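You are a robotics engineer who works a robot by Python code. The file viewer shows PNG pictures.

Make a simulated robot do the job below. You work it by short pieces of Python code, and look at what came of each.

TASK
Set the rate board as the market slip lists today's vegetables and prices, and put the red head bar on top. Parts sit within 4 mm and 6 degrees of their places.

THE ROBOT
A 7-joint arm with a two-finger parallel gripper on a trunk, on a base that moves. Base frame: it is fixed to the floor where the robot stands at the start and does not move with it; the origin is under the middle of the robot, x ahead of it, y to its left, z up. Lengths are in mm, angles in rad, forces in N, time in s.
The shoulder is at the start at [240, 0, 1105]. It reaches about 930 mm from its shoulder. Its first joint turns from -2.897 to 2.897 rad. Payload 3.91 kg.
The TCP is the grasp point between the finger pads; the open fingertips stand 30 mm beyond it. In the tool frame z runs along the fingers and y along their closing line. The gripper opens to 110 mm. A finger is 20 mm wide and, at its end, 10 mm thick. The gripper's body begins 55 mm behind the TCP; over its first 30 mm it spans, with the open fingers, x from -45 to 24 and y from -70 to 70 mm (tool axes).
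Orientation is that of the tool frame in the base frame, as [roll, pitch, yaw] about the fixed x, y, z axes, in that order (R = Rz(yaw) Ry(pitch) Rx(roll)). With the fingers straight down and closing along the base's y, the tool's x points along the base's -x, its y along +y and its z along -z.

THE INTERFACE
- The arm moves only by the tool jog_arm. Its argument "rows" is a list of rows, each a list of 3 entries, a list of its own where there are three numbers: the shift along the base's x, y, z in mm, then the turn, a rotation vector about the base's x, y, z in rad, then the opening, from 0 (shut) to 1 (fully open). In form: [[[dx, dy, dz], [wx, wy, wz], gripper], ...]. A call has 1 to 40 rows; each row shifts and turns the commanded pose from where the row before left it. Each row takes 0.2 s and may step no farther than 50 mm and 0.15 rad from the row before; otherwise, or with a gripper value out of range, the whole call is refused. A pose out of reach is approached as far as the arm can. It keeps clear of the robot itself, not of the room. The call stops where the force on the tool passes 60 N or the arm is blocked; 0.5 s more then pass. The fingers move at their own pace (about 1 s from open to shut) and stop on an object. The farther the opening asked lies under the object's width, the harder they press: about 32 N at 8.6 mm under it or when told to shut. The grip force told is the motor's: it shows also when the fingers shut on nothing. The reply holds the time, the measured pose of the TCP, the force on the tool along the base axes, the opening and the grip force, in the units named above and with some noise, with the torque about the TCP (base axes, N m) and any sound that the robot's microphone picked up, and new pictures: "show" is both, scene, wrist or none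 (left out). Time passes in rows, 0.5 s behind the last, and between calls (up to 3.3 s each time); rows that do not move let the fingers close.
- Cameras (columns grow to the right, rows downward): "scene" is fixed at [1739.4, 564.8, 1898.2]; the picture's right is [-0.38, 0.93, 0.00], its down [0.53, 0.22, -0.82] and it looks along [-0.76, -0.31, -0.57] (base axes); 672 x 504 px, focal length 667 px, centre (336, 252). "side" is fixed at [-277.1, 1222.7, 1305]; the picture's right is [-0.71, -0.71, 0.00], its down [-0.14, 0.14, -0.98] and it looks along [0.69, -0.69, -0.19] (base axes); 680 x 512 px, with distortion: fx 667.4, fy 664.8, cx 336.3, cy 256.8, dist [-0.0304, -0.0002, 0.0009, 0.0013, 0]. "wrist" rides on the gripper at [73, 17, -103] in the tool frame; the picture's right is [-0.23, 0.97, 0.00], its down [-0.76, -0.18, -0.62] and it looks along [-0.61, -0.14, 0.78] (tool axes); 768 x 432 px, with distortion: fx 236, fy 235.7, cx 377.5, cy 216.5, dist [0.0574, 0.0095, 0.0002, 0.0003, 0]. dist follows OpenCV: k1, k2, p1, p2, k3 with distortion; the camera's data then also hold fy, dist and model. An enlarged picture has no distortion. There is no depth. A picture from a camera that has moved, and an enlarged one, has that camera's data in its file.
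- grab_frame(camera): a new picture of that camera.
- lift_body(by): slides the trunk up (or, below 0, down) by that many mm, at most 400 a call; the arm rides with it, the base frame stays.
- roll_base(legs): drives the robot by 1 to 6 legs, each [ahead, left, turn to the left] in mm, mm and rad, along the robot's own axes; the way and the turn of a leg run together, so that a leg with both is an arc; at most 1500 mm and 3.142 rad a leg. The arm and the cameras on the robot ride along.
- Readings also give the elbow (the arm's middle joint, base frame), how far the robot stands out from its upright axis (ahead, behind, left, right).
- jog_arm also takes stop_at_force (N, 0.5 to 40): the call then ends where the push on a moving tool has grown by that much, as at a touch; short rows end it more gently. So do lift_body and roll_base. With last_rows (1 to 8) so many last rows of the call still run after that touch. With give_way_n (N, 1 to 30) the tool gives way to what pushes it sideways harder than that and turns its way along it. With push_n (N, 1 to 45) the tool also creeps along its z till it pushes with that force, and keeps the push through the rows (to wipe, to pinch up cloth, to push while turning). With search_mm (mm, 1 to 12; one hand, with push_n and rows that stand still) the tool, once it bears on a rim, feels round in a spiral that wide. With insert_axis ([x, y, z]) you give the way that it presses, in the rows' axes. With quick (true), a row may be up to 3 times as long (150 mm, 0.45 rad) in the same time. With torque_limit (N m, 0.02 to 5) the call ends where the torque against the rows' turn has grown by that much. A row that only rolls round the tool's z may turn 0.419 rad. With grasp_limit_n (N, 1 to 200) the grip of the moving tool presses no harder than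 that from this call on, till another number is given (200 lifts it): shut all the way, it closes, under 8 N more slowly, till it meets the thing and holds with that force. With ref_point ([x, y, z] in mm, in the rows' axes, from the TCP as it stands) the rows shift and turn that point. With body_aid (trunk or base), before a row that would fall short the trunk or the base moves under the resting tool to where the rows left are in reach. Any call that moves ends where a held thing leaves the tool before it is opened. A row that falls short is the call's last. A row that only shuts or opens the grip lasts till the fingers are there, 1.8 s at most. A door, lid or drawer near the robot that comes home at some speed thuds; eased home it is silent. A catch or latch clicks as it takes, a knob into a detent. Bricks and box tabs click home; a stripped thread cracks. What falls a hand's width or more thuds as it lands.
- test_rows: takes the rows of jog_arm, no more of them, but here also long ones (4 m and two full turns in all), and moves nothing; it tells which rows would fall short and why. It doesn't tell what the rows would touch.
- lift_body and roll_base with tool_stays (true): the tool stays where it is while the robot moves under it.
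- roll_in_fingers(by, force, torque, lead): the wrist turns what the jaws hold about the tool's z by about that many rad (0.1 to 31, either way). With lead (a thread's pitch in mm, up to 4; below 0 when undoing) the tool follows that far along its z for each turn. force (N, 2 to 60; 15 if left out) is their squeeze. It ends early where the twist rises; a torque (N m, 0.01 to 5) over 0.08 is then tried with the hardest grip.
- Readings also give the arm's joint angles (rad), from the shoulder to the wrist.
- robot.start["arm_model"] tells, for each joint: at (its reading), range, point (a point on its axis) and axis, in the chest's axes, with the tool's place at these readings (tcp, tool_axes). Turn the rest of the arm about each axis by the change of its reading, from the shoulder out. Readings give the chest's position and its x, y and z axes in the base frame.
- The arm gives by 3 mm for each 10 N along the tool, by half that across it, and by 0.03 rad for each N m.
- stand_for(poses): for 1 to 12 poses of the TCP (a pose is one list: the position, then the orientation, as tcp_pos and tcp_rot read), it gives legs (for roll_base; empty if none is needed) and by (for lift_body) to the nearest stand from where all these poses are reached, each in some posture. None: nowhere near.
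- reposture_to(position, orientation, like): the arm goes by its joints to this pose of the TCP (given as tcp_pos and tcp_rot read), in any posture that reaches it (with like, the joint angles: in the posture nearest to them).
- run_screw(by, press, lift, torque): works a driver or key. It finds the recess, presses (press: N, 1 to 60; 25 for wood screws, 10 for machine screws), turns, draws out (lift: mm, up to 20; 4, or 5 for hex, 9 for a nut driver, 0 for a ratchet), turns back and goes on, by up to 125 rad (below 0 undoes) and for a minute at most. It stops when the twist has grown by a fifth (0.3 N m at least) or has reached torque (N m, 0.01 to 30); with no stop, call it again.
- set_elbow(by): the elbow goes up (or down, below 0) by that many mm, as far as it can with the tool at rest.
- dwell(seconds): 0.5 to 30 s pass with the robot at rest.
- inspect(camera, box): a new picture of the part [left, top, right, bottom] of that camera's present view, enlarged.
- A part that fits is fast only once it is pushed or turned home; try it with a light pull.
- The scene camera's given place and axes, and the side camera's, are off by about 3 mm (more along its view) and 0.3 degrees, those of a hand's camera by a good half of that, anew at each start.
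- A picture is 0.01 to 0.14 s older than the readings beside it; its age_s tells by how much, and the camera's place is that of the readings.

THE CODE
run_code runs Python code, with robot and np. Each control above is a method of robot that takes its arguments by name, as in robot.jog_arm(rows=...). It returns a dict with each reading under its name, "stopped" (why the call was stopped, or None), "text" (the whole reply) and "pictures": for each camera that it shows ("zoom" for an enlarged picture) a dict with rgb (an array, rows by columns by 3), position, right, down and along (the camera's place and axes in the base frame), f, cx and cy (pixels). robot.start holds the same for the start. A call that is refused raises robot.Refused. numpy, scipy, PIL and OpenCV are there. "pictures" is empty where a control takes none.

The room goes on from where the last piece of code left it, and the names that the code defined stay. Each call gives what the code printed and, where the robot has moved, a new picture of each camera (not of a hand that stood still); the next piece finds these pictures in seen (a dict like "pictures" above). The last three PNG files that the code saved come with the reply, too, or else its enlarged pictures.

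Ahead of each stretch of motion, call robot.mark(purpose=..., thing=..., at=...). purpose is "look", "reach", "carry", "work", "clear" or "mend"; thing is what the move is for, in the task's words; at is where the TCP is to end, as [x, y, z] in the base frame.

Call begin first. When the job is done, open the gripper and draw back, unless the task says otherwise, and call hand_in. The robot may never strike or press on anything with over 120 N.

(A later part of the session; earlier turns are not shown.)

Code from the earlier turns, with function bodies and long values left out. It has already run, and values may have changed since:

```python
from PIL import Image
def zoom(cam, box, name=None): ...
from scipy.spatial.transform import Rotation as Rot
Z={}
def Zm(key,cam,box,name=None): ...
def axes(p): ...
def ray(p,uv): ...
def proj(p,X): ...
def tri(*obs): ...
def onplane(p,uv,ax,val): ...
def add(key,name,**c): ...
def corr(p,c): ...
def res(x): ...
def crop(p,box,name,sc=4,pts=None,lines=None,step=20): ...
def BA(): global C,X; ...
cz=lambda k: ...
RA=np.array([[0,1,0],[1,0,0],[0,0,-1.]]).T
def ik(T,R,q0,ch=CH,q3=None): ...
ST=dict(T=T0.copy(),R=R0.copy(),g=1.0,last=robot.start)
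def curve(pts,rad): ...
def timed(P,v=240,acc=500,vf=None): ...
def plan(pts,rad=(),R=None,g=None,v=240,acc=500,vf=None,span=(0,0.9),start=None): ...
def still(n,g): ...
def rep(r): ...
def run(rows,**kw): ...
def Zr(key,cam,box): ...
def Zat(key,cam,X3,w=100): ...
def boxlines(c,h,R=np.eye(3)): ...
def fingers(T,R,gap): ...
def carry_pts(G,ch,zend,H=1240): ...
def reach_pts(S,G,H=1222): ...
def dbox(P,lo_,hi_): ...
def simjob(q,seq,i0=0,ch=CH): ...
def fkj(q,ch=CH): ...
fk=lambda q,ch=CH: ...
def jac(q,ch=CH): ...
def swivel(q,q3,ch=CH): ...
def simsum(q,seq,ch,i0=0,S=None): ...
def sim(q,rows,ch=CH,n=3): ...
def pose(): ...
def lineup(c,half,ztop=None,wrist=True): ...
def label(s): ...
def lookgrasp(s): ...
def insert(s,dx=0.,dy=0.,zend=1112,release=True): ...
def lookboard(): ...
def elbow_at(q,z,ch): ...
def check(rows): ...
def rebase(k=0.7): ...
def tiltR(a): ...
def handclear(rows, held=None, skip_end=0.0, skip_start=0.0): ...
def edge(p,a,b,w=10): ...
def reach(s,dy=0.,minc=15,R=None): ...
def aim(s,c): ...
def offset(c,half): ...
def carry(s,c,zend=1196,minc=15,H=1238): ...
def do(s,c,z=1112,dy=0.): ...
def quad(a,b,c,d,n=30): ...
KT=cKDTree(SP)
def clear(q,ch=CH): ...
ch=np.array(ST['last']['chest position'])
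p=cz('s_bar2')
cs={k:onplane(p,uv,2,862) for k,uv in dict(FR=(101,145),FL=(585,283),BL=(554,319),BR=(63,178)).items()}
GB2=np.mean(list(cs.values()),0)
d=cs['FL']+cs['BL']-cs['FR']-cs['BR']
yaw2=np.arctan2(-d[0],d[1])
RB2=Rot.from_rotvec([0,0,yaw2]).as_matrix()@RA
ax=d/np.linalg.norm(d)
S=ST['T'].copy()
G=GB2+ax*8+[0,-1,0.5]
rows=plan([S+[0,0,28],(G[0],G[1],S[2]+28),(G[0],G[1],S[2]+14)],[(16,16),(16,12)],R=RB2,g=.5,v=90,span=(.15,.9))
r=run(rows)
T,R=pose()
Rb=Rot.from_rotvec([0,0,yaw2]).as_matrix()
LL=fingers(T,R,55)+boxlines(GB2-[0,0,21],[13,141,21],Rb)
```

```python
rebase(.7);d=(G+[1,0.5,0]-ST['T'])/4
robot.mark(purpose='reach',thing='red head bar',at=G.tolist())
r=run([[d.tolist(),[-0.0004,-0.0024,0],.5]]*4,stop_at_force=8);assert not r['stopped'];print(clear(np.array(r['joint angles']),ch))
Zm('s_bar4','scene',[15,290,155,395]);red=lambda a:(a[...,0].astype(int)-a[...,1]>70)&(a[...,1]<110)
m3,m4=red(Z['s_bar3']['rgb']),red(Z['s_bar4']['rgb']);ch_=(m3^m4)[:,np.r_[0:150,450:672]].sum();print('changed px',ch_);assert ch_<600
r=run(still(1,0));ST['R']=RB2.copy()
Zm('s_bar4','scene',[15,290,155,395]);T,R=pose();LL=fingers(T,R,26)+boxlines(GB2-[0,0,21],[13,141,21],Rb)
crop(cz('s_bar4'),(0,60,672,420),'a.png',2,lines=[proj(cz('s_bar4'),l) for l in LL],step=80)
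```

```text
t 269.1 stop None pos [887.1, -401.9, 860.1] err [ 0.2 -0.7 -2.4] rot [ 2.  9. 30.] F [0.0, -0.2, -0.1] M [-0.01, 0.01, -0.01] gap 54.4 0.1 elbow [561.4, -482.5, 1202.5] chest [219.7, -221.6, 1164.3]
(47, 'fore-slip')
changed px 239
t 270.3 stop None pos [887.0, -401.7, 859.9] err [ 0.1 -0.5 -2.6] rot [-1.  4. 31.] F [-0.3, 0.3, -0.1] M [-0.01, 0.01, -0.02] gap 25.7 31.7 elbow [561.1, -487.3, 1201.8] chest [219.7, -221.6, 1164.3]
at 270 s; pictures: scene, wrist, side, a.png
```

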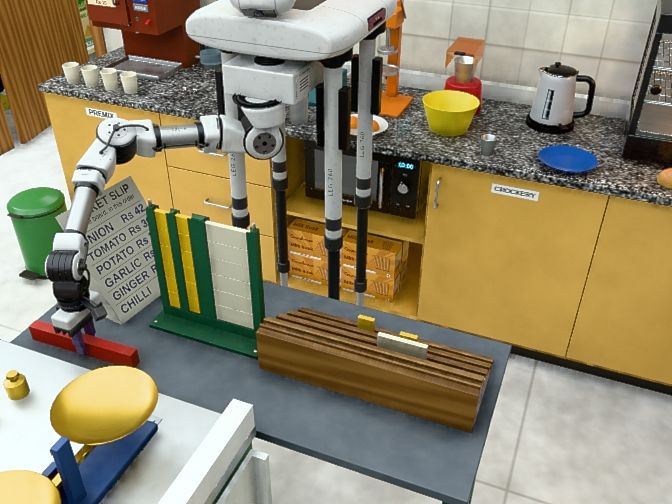

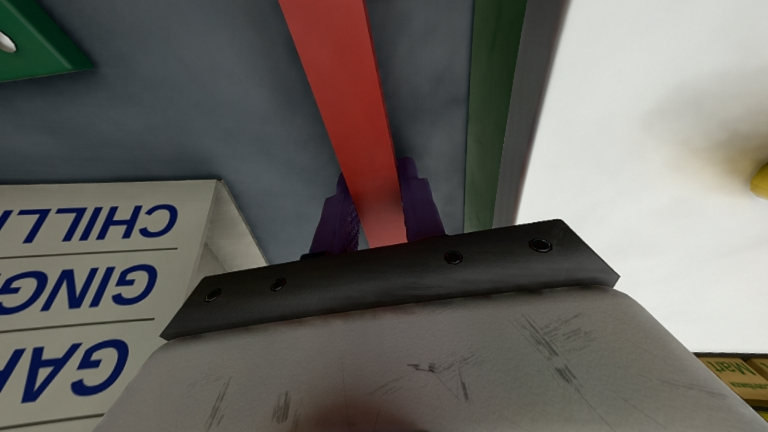

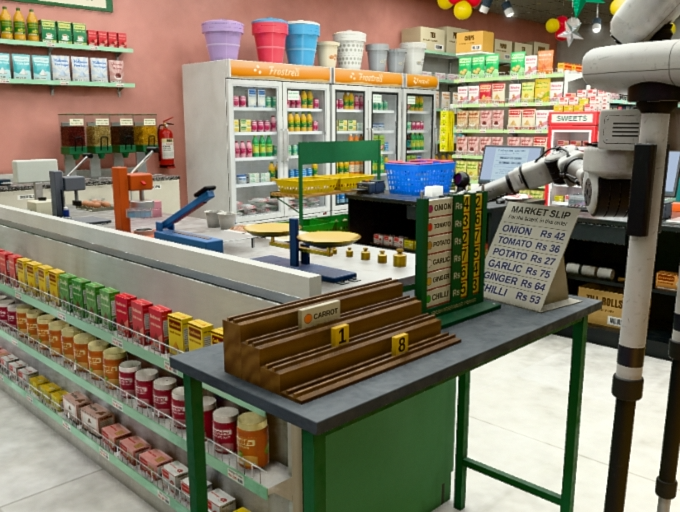

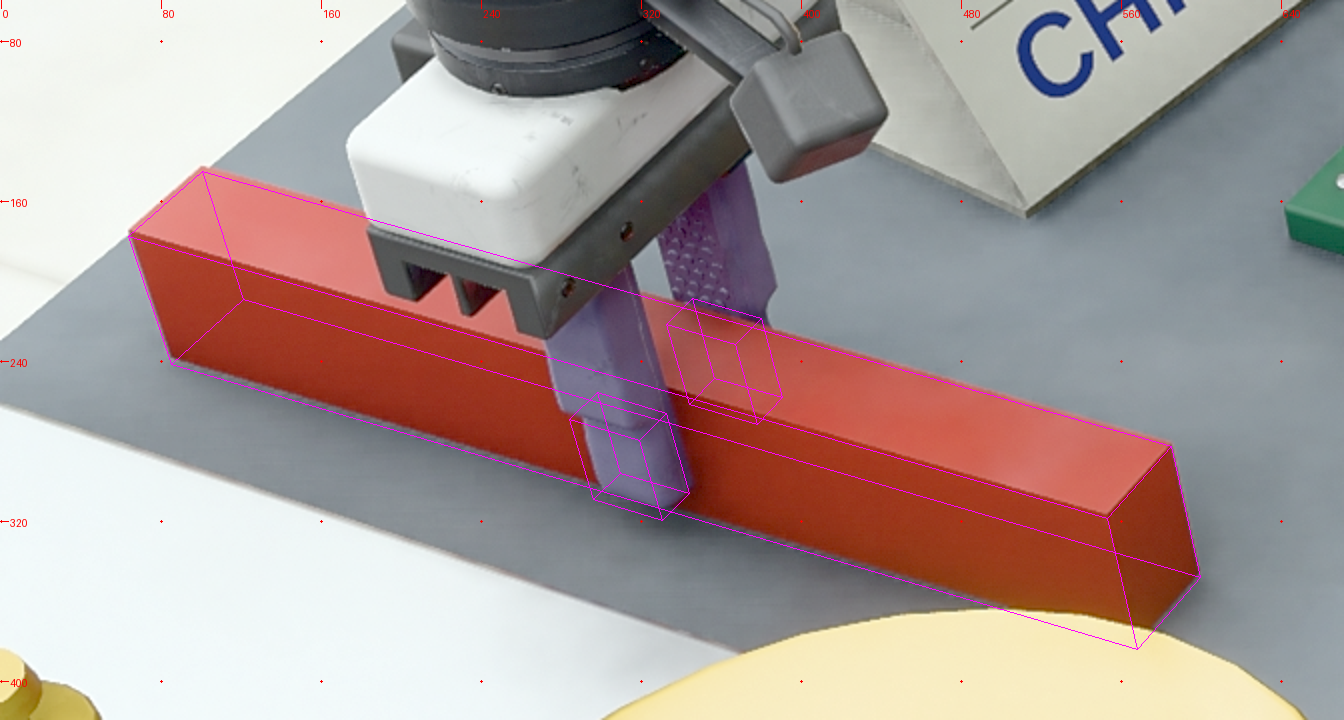

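```python
T,R=pose();S=ST['T'].copy();offy=float((T-GB2)@ax);print(offy)
held=(np.array([[x,y,z] for x in(-13,13) for y in np.linspace(-141,141,60) for z in(0,-21,-42)])@Rb.T+GB2-S)@R
PC=np.array([699.9,-170.1]);RP=Rot.from_rotvec([0,0,-0.003]).as_matrix()@RA
tgt=(PC[0]+0.6,PC[1]+offy)
def slipclear(rows):
    P=S+np.cumsum([a[0] for a in rows],0);return min(KT.query(p+held@RP.T)[0].min() for p in P)
for k in(1,.8,.6,.5):
    rows=plan([(S[0],S[1],1230),(tgt[0],tgt[1],1230),(tgt[0],tgt[1],1204)],[(k*280,k*220),(50,18)],R=RP,v=200,span=(.3,.85),vf=lambda q,u,L:(110 if u<25 else 200) if L-u>70 else 110)
    h=handclear(rows,held,skip_end=15);print(k,h,slipclear(rows))
    if h>20:break
assert h>20 and check(rows)>30 and slipclear(rows)>30
robot.mark(purpose='carry',thing='red head bar',at=[tgt[0],tgt[1],1178]);r=run(rows)
def barlook(zb):
    LL=boxlines([PC[0],PC[1],zb+21],[13,141,21],Rot.from_rotvec([0,0,-0.003]).as_matrix());ims=[]
    for cam in('scene','side'):
        for i,y in enumerate((-300,-40) if cam=='scene' else (-40,-300)):
            k='%s%d'%(cam,y);Zat(k,cam,[700,y,1165]);crop(cz(k),(216,122,456,382),'/tmp/t.png',2,lines=[proj(cz(k),l) for l in LL],step=20);ims.append(np.array(Image.open('/tmp/t.png')))
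    Image.fromarray(np.hstack(ims[:2])).save('a.png');Image.fromarray(np.hstack(ims[2:])).save('b.png')
barlook(1162)
```

```text
6.985795110481223
1 29.9 89.16807331237389
rows 19 clear (51, 'fore-slip') if lower (161, 'upper-slip') elbow-> [ 497. -459. 1373.]
t 274.5 stop None pos [701.5, -164.2, 1202.4] err [ 1.  -1.1 -1.6] rot [-1.  4.  3.] F [-0.1, -0.2, -1.0] M [-0.02, 0.0, 0.04] gap 25.7 32.0 elbow [528.6, -467.4, 1321.6] chest [219.9, -221.7, 1164.7]
at 275 s; pictures: scene, wrist, side, t.png, a.png, b.png
```

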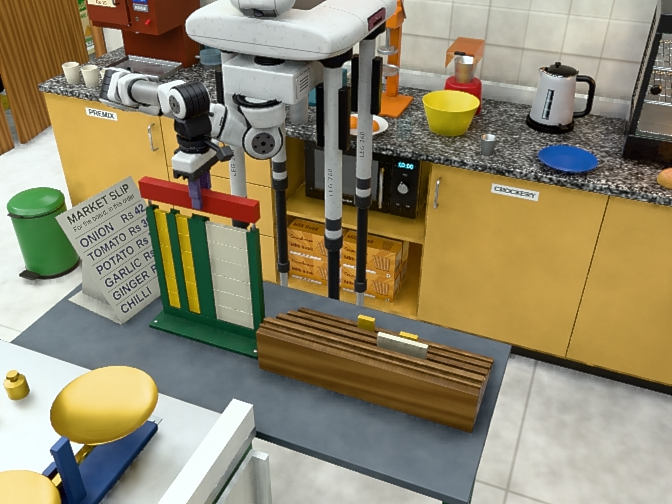

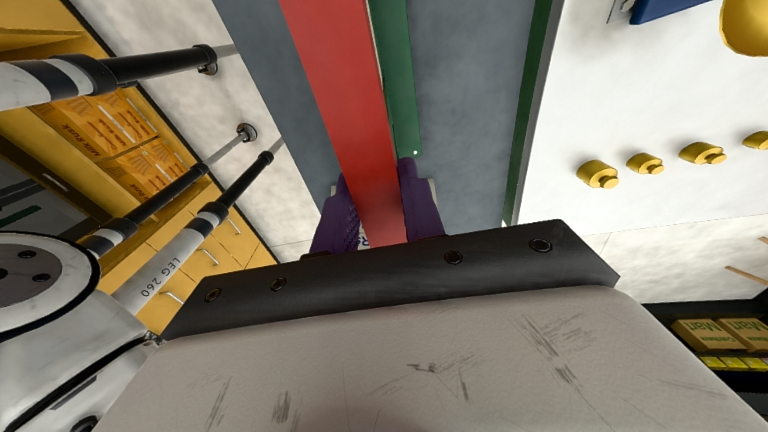

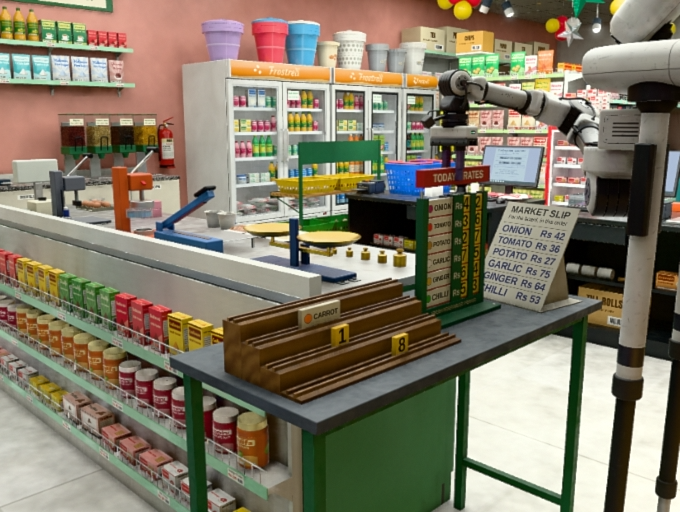

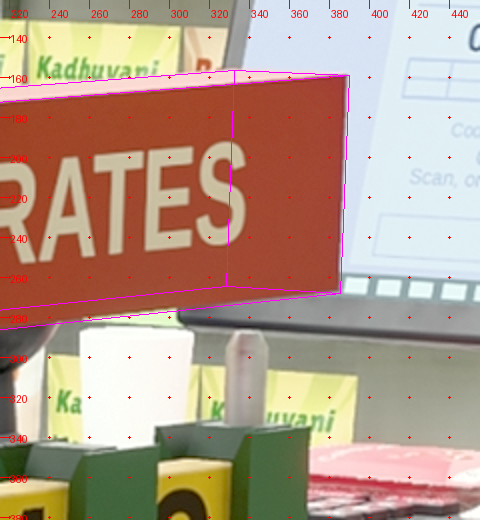

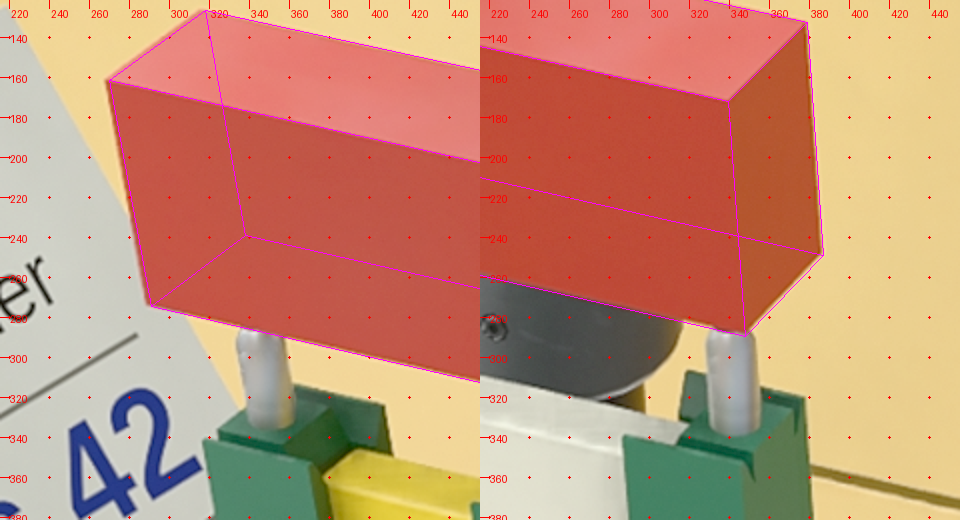

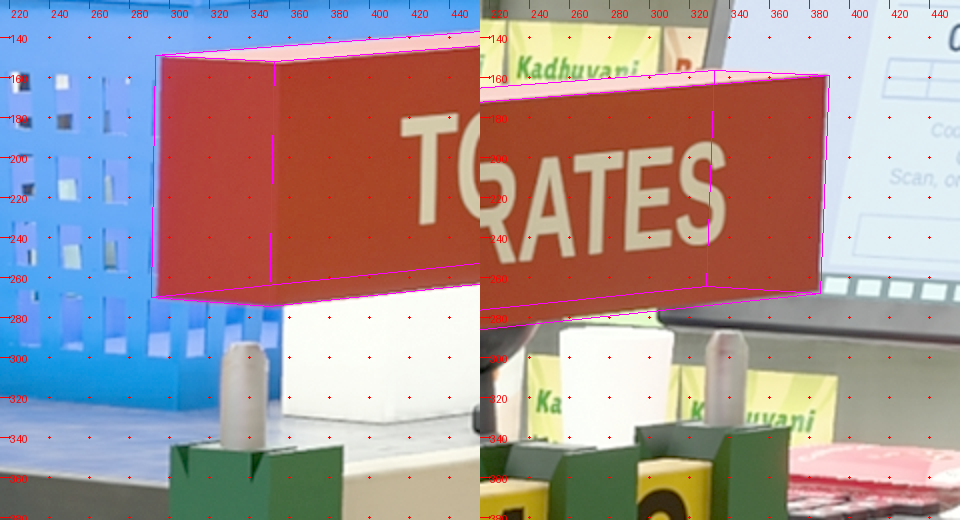

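```python
r=run([[[0.2,0.4,-4],[0,0,-0.002],0]]+[[[0,0,-4],[0,0,0],0]]*4+[[[0,0,-2],[0,0,0],0]]*4,stop_at_force=10);print(r.get('heard'))
barlook(1136.1)
```

```text
t 276.6 stop None pos [699.8, -162.8, 1177.8] err [-0.9 -0.1  1.8] rot [-1.  2. -4.] F [-0.2, -0.1, 4.7] M [-0.03, -0.01, -0.01] gap 25.7 32.1 elbow [530.4, -473.4, 1310.1] chest [218.8, -219.5, 1163.9]
None
at 277 s; pictures: scene, wrist, side, t.png, a.png, b.png
```

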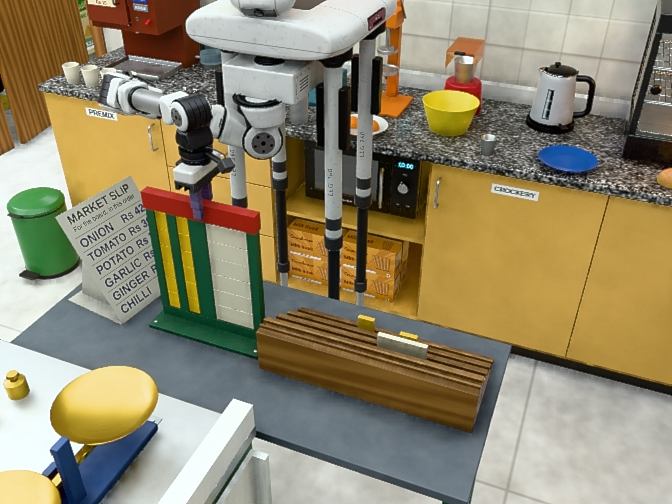

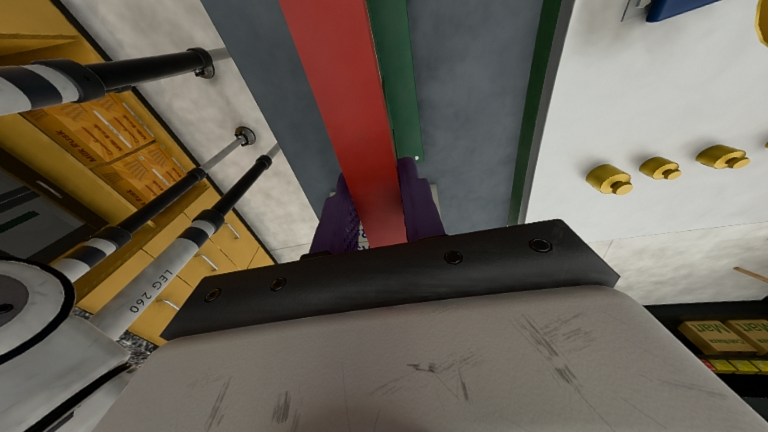

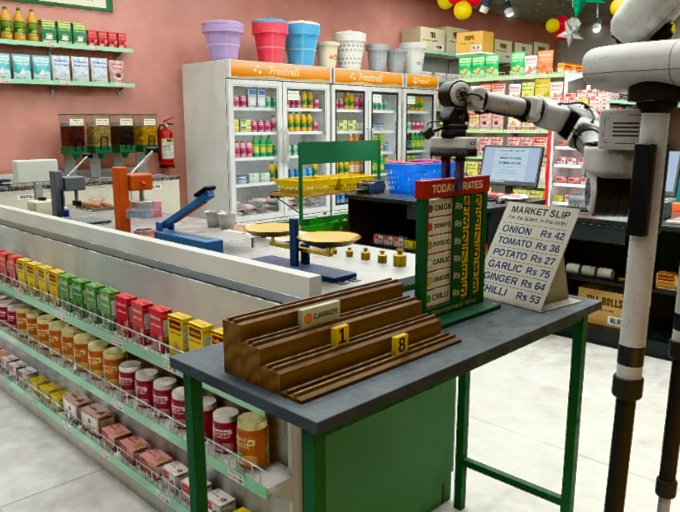

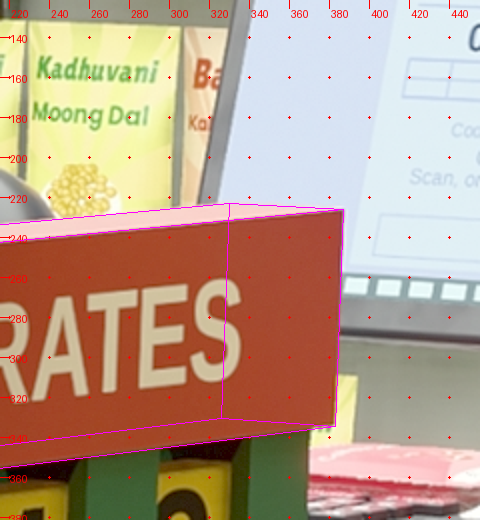

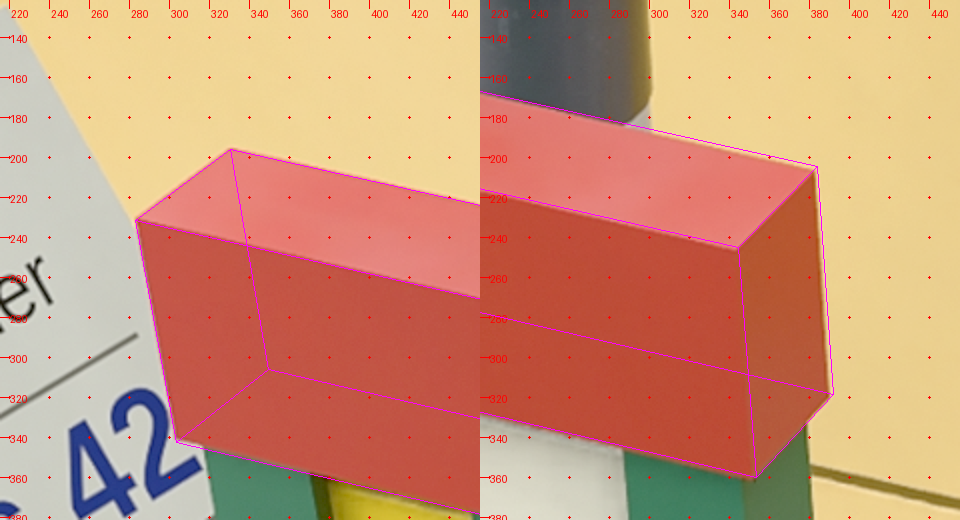

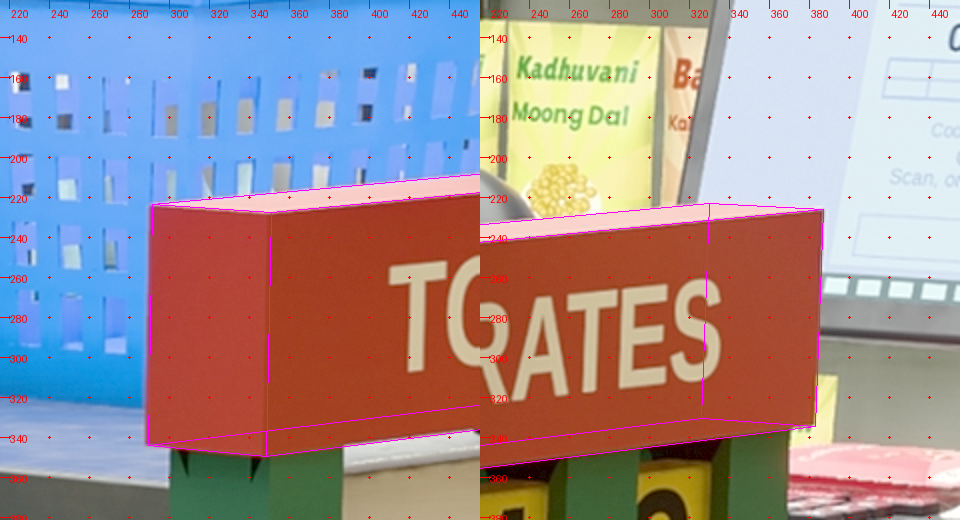

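```python
S=ST['T'].copy();E=S+[0,0,100]
rows=[[[0,0,1],[0,0,0],1.0],[[0,0,1],[0,0,0],1.0]]
rows=still(1,0.5)+plan([E],g=1.0,v=130);check(rows)
t=robot.test_rows(rows=rows)['text'];print(t);assert t.startswith('every row')
robot.mark(purpose='clear',thing='red head bar',at=E.tolist());r=run(rows);print(r.get('heard'))
barlook(1136.1);Zm('fin','side',[400,168,600,318],'c.png')
```

```text
rows 7 clear (153, 'upper-slip') if lower (151, 'upper-slip') elbow-> [ 524. -449. 1353.]
every row is in reach
t 279.3 stop None pos [702.6, -161.6, 1274.7] err [ 1.9  1.1 -1.3] rot [-1.  4. -4.] F [0.8, 0.4, 0.2] M [-0.01, 0.01, -0.01] gap 109.9 0.1 elbow [527.1, -451.1, 1354.0] chest [219.1, -219.4, 1163.8]
None
at 279 s; pictures: scene, wrist, side, a.png, b.png, c.png
```

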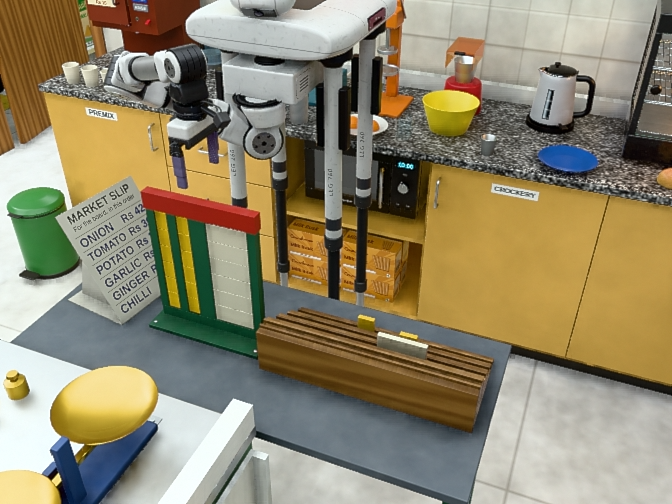

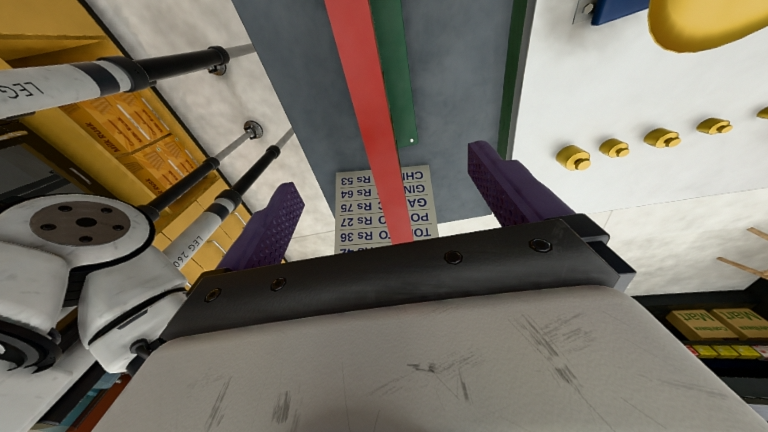

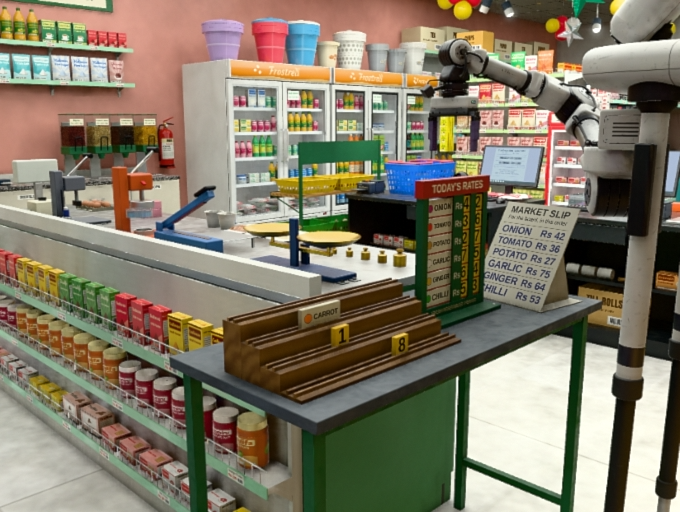

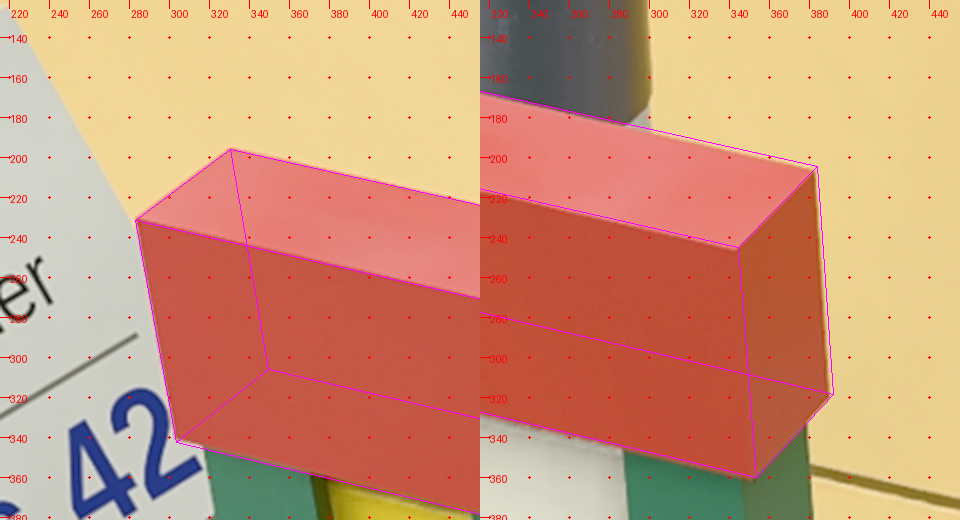

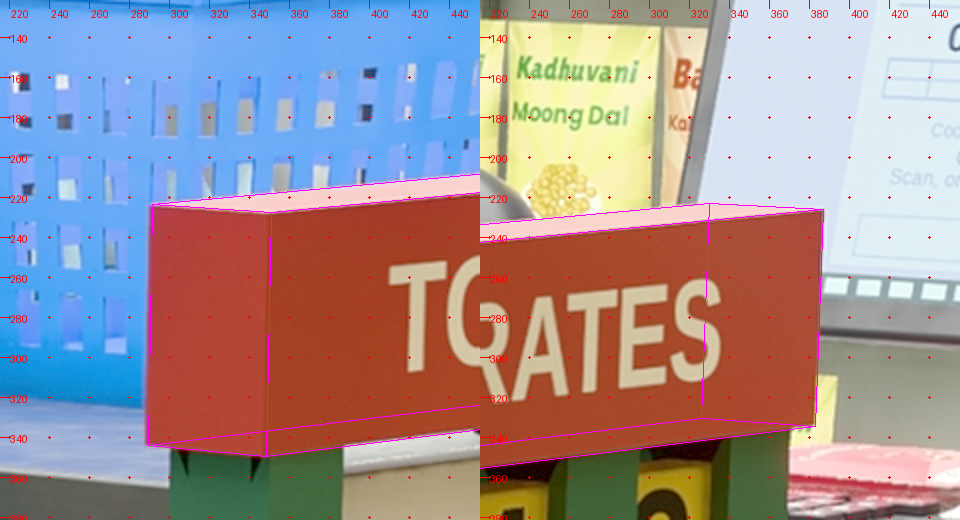

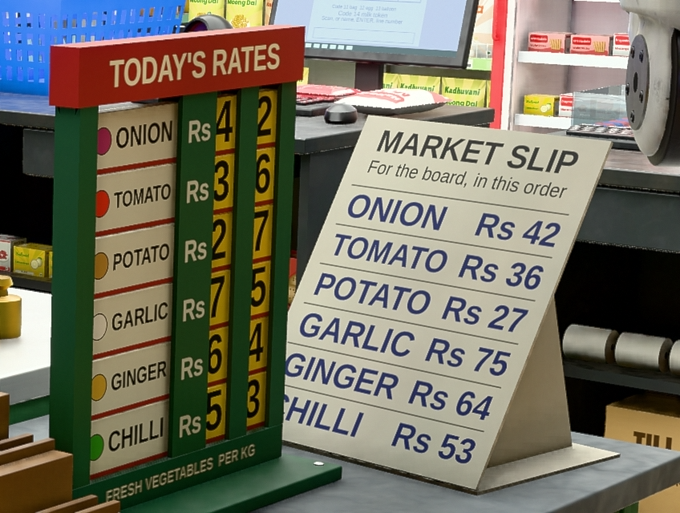

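Request:
hand_in()

```text
Handed in.
```

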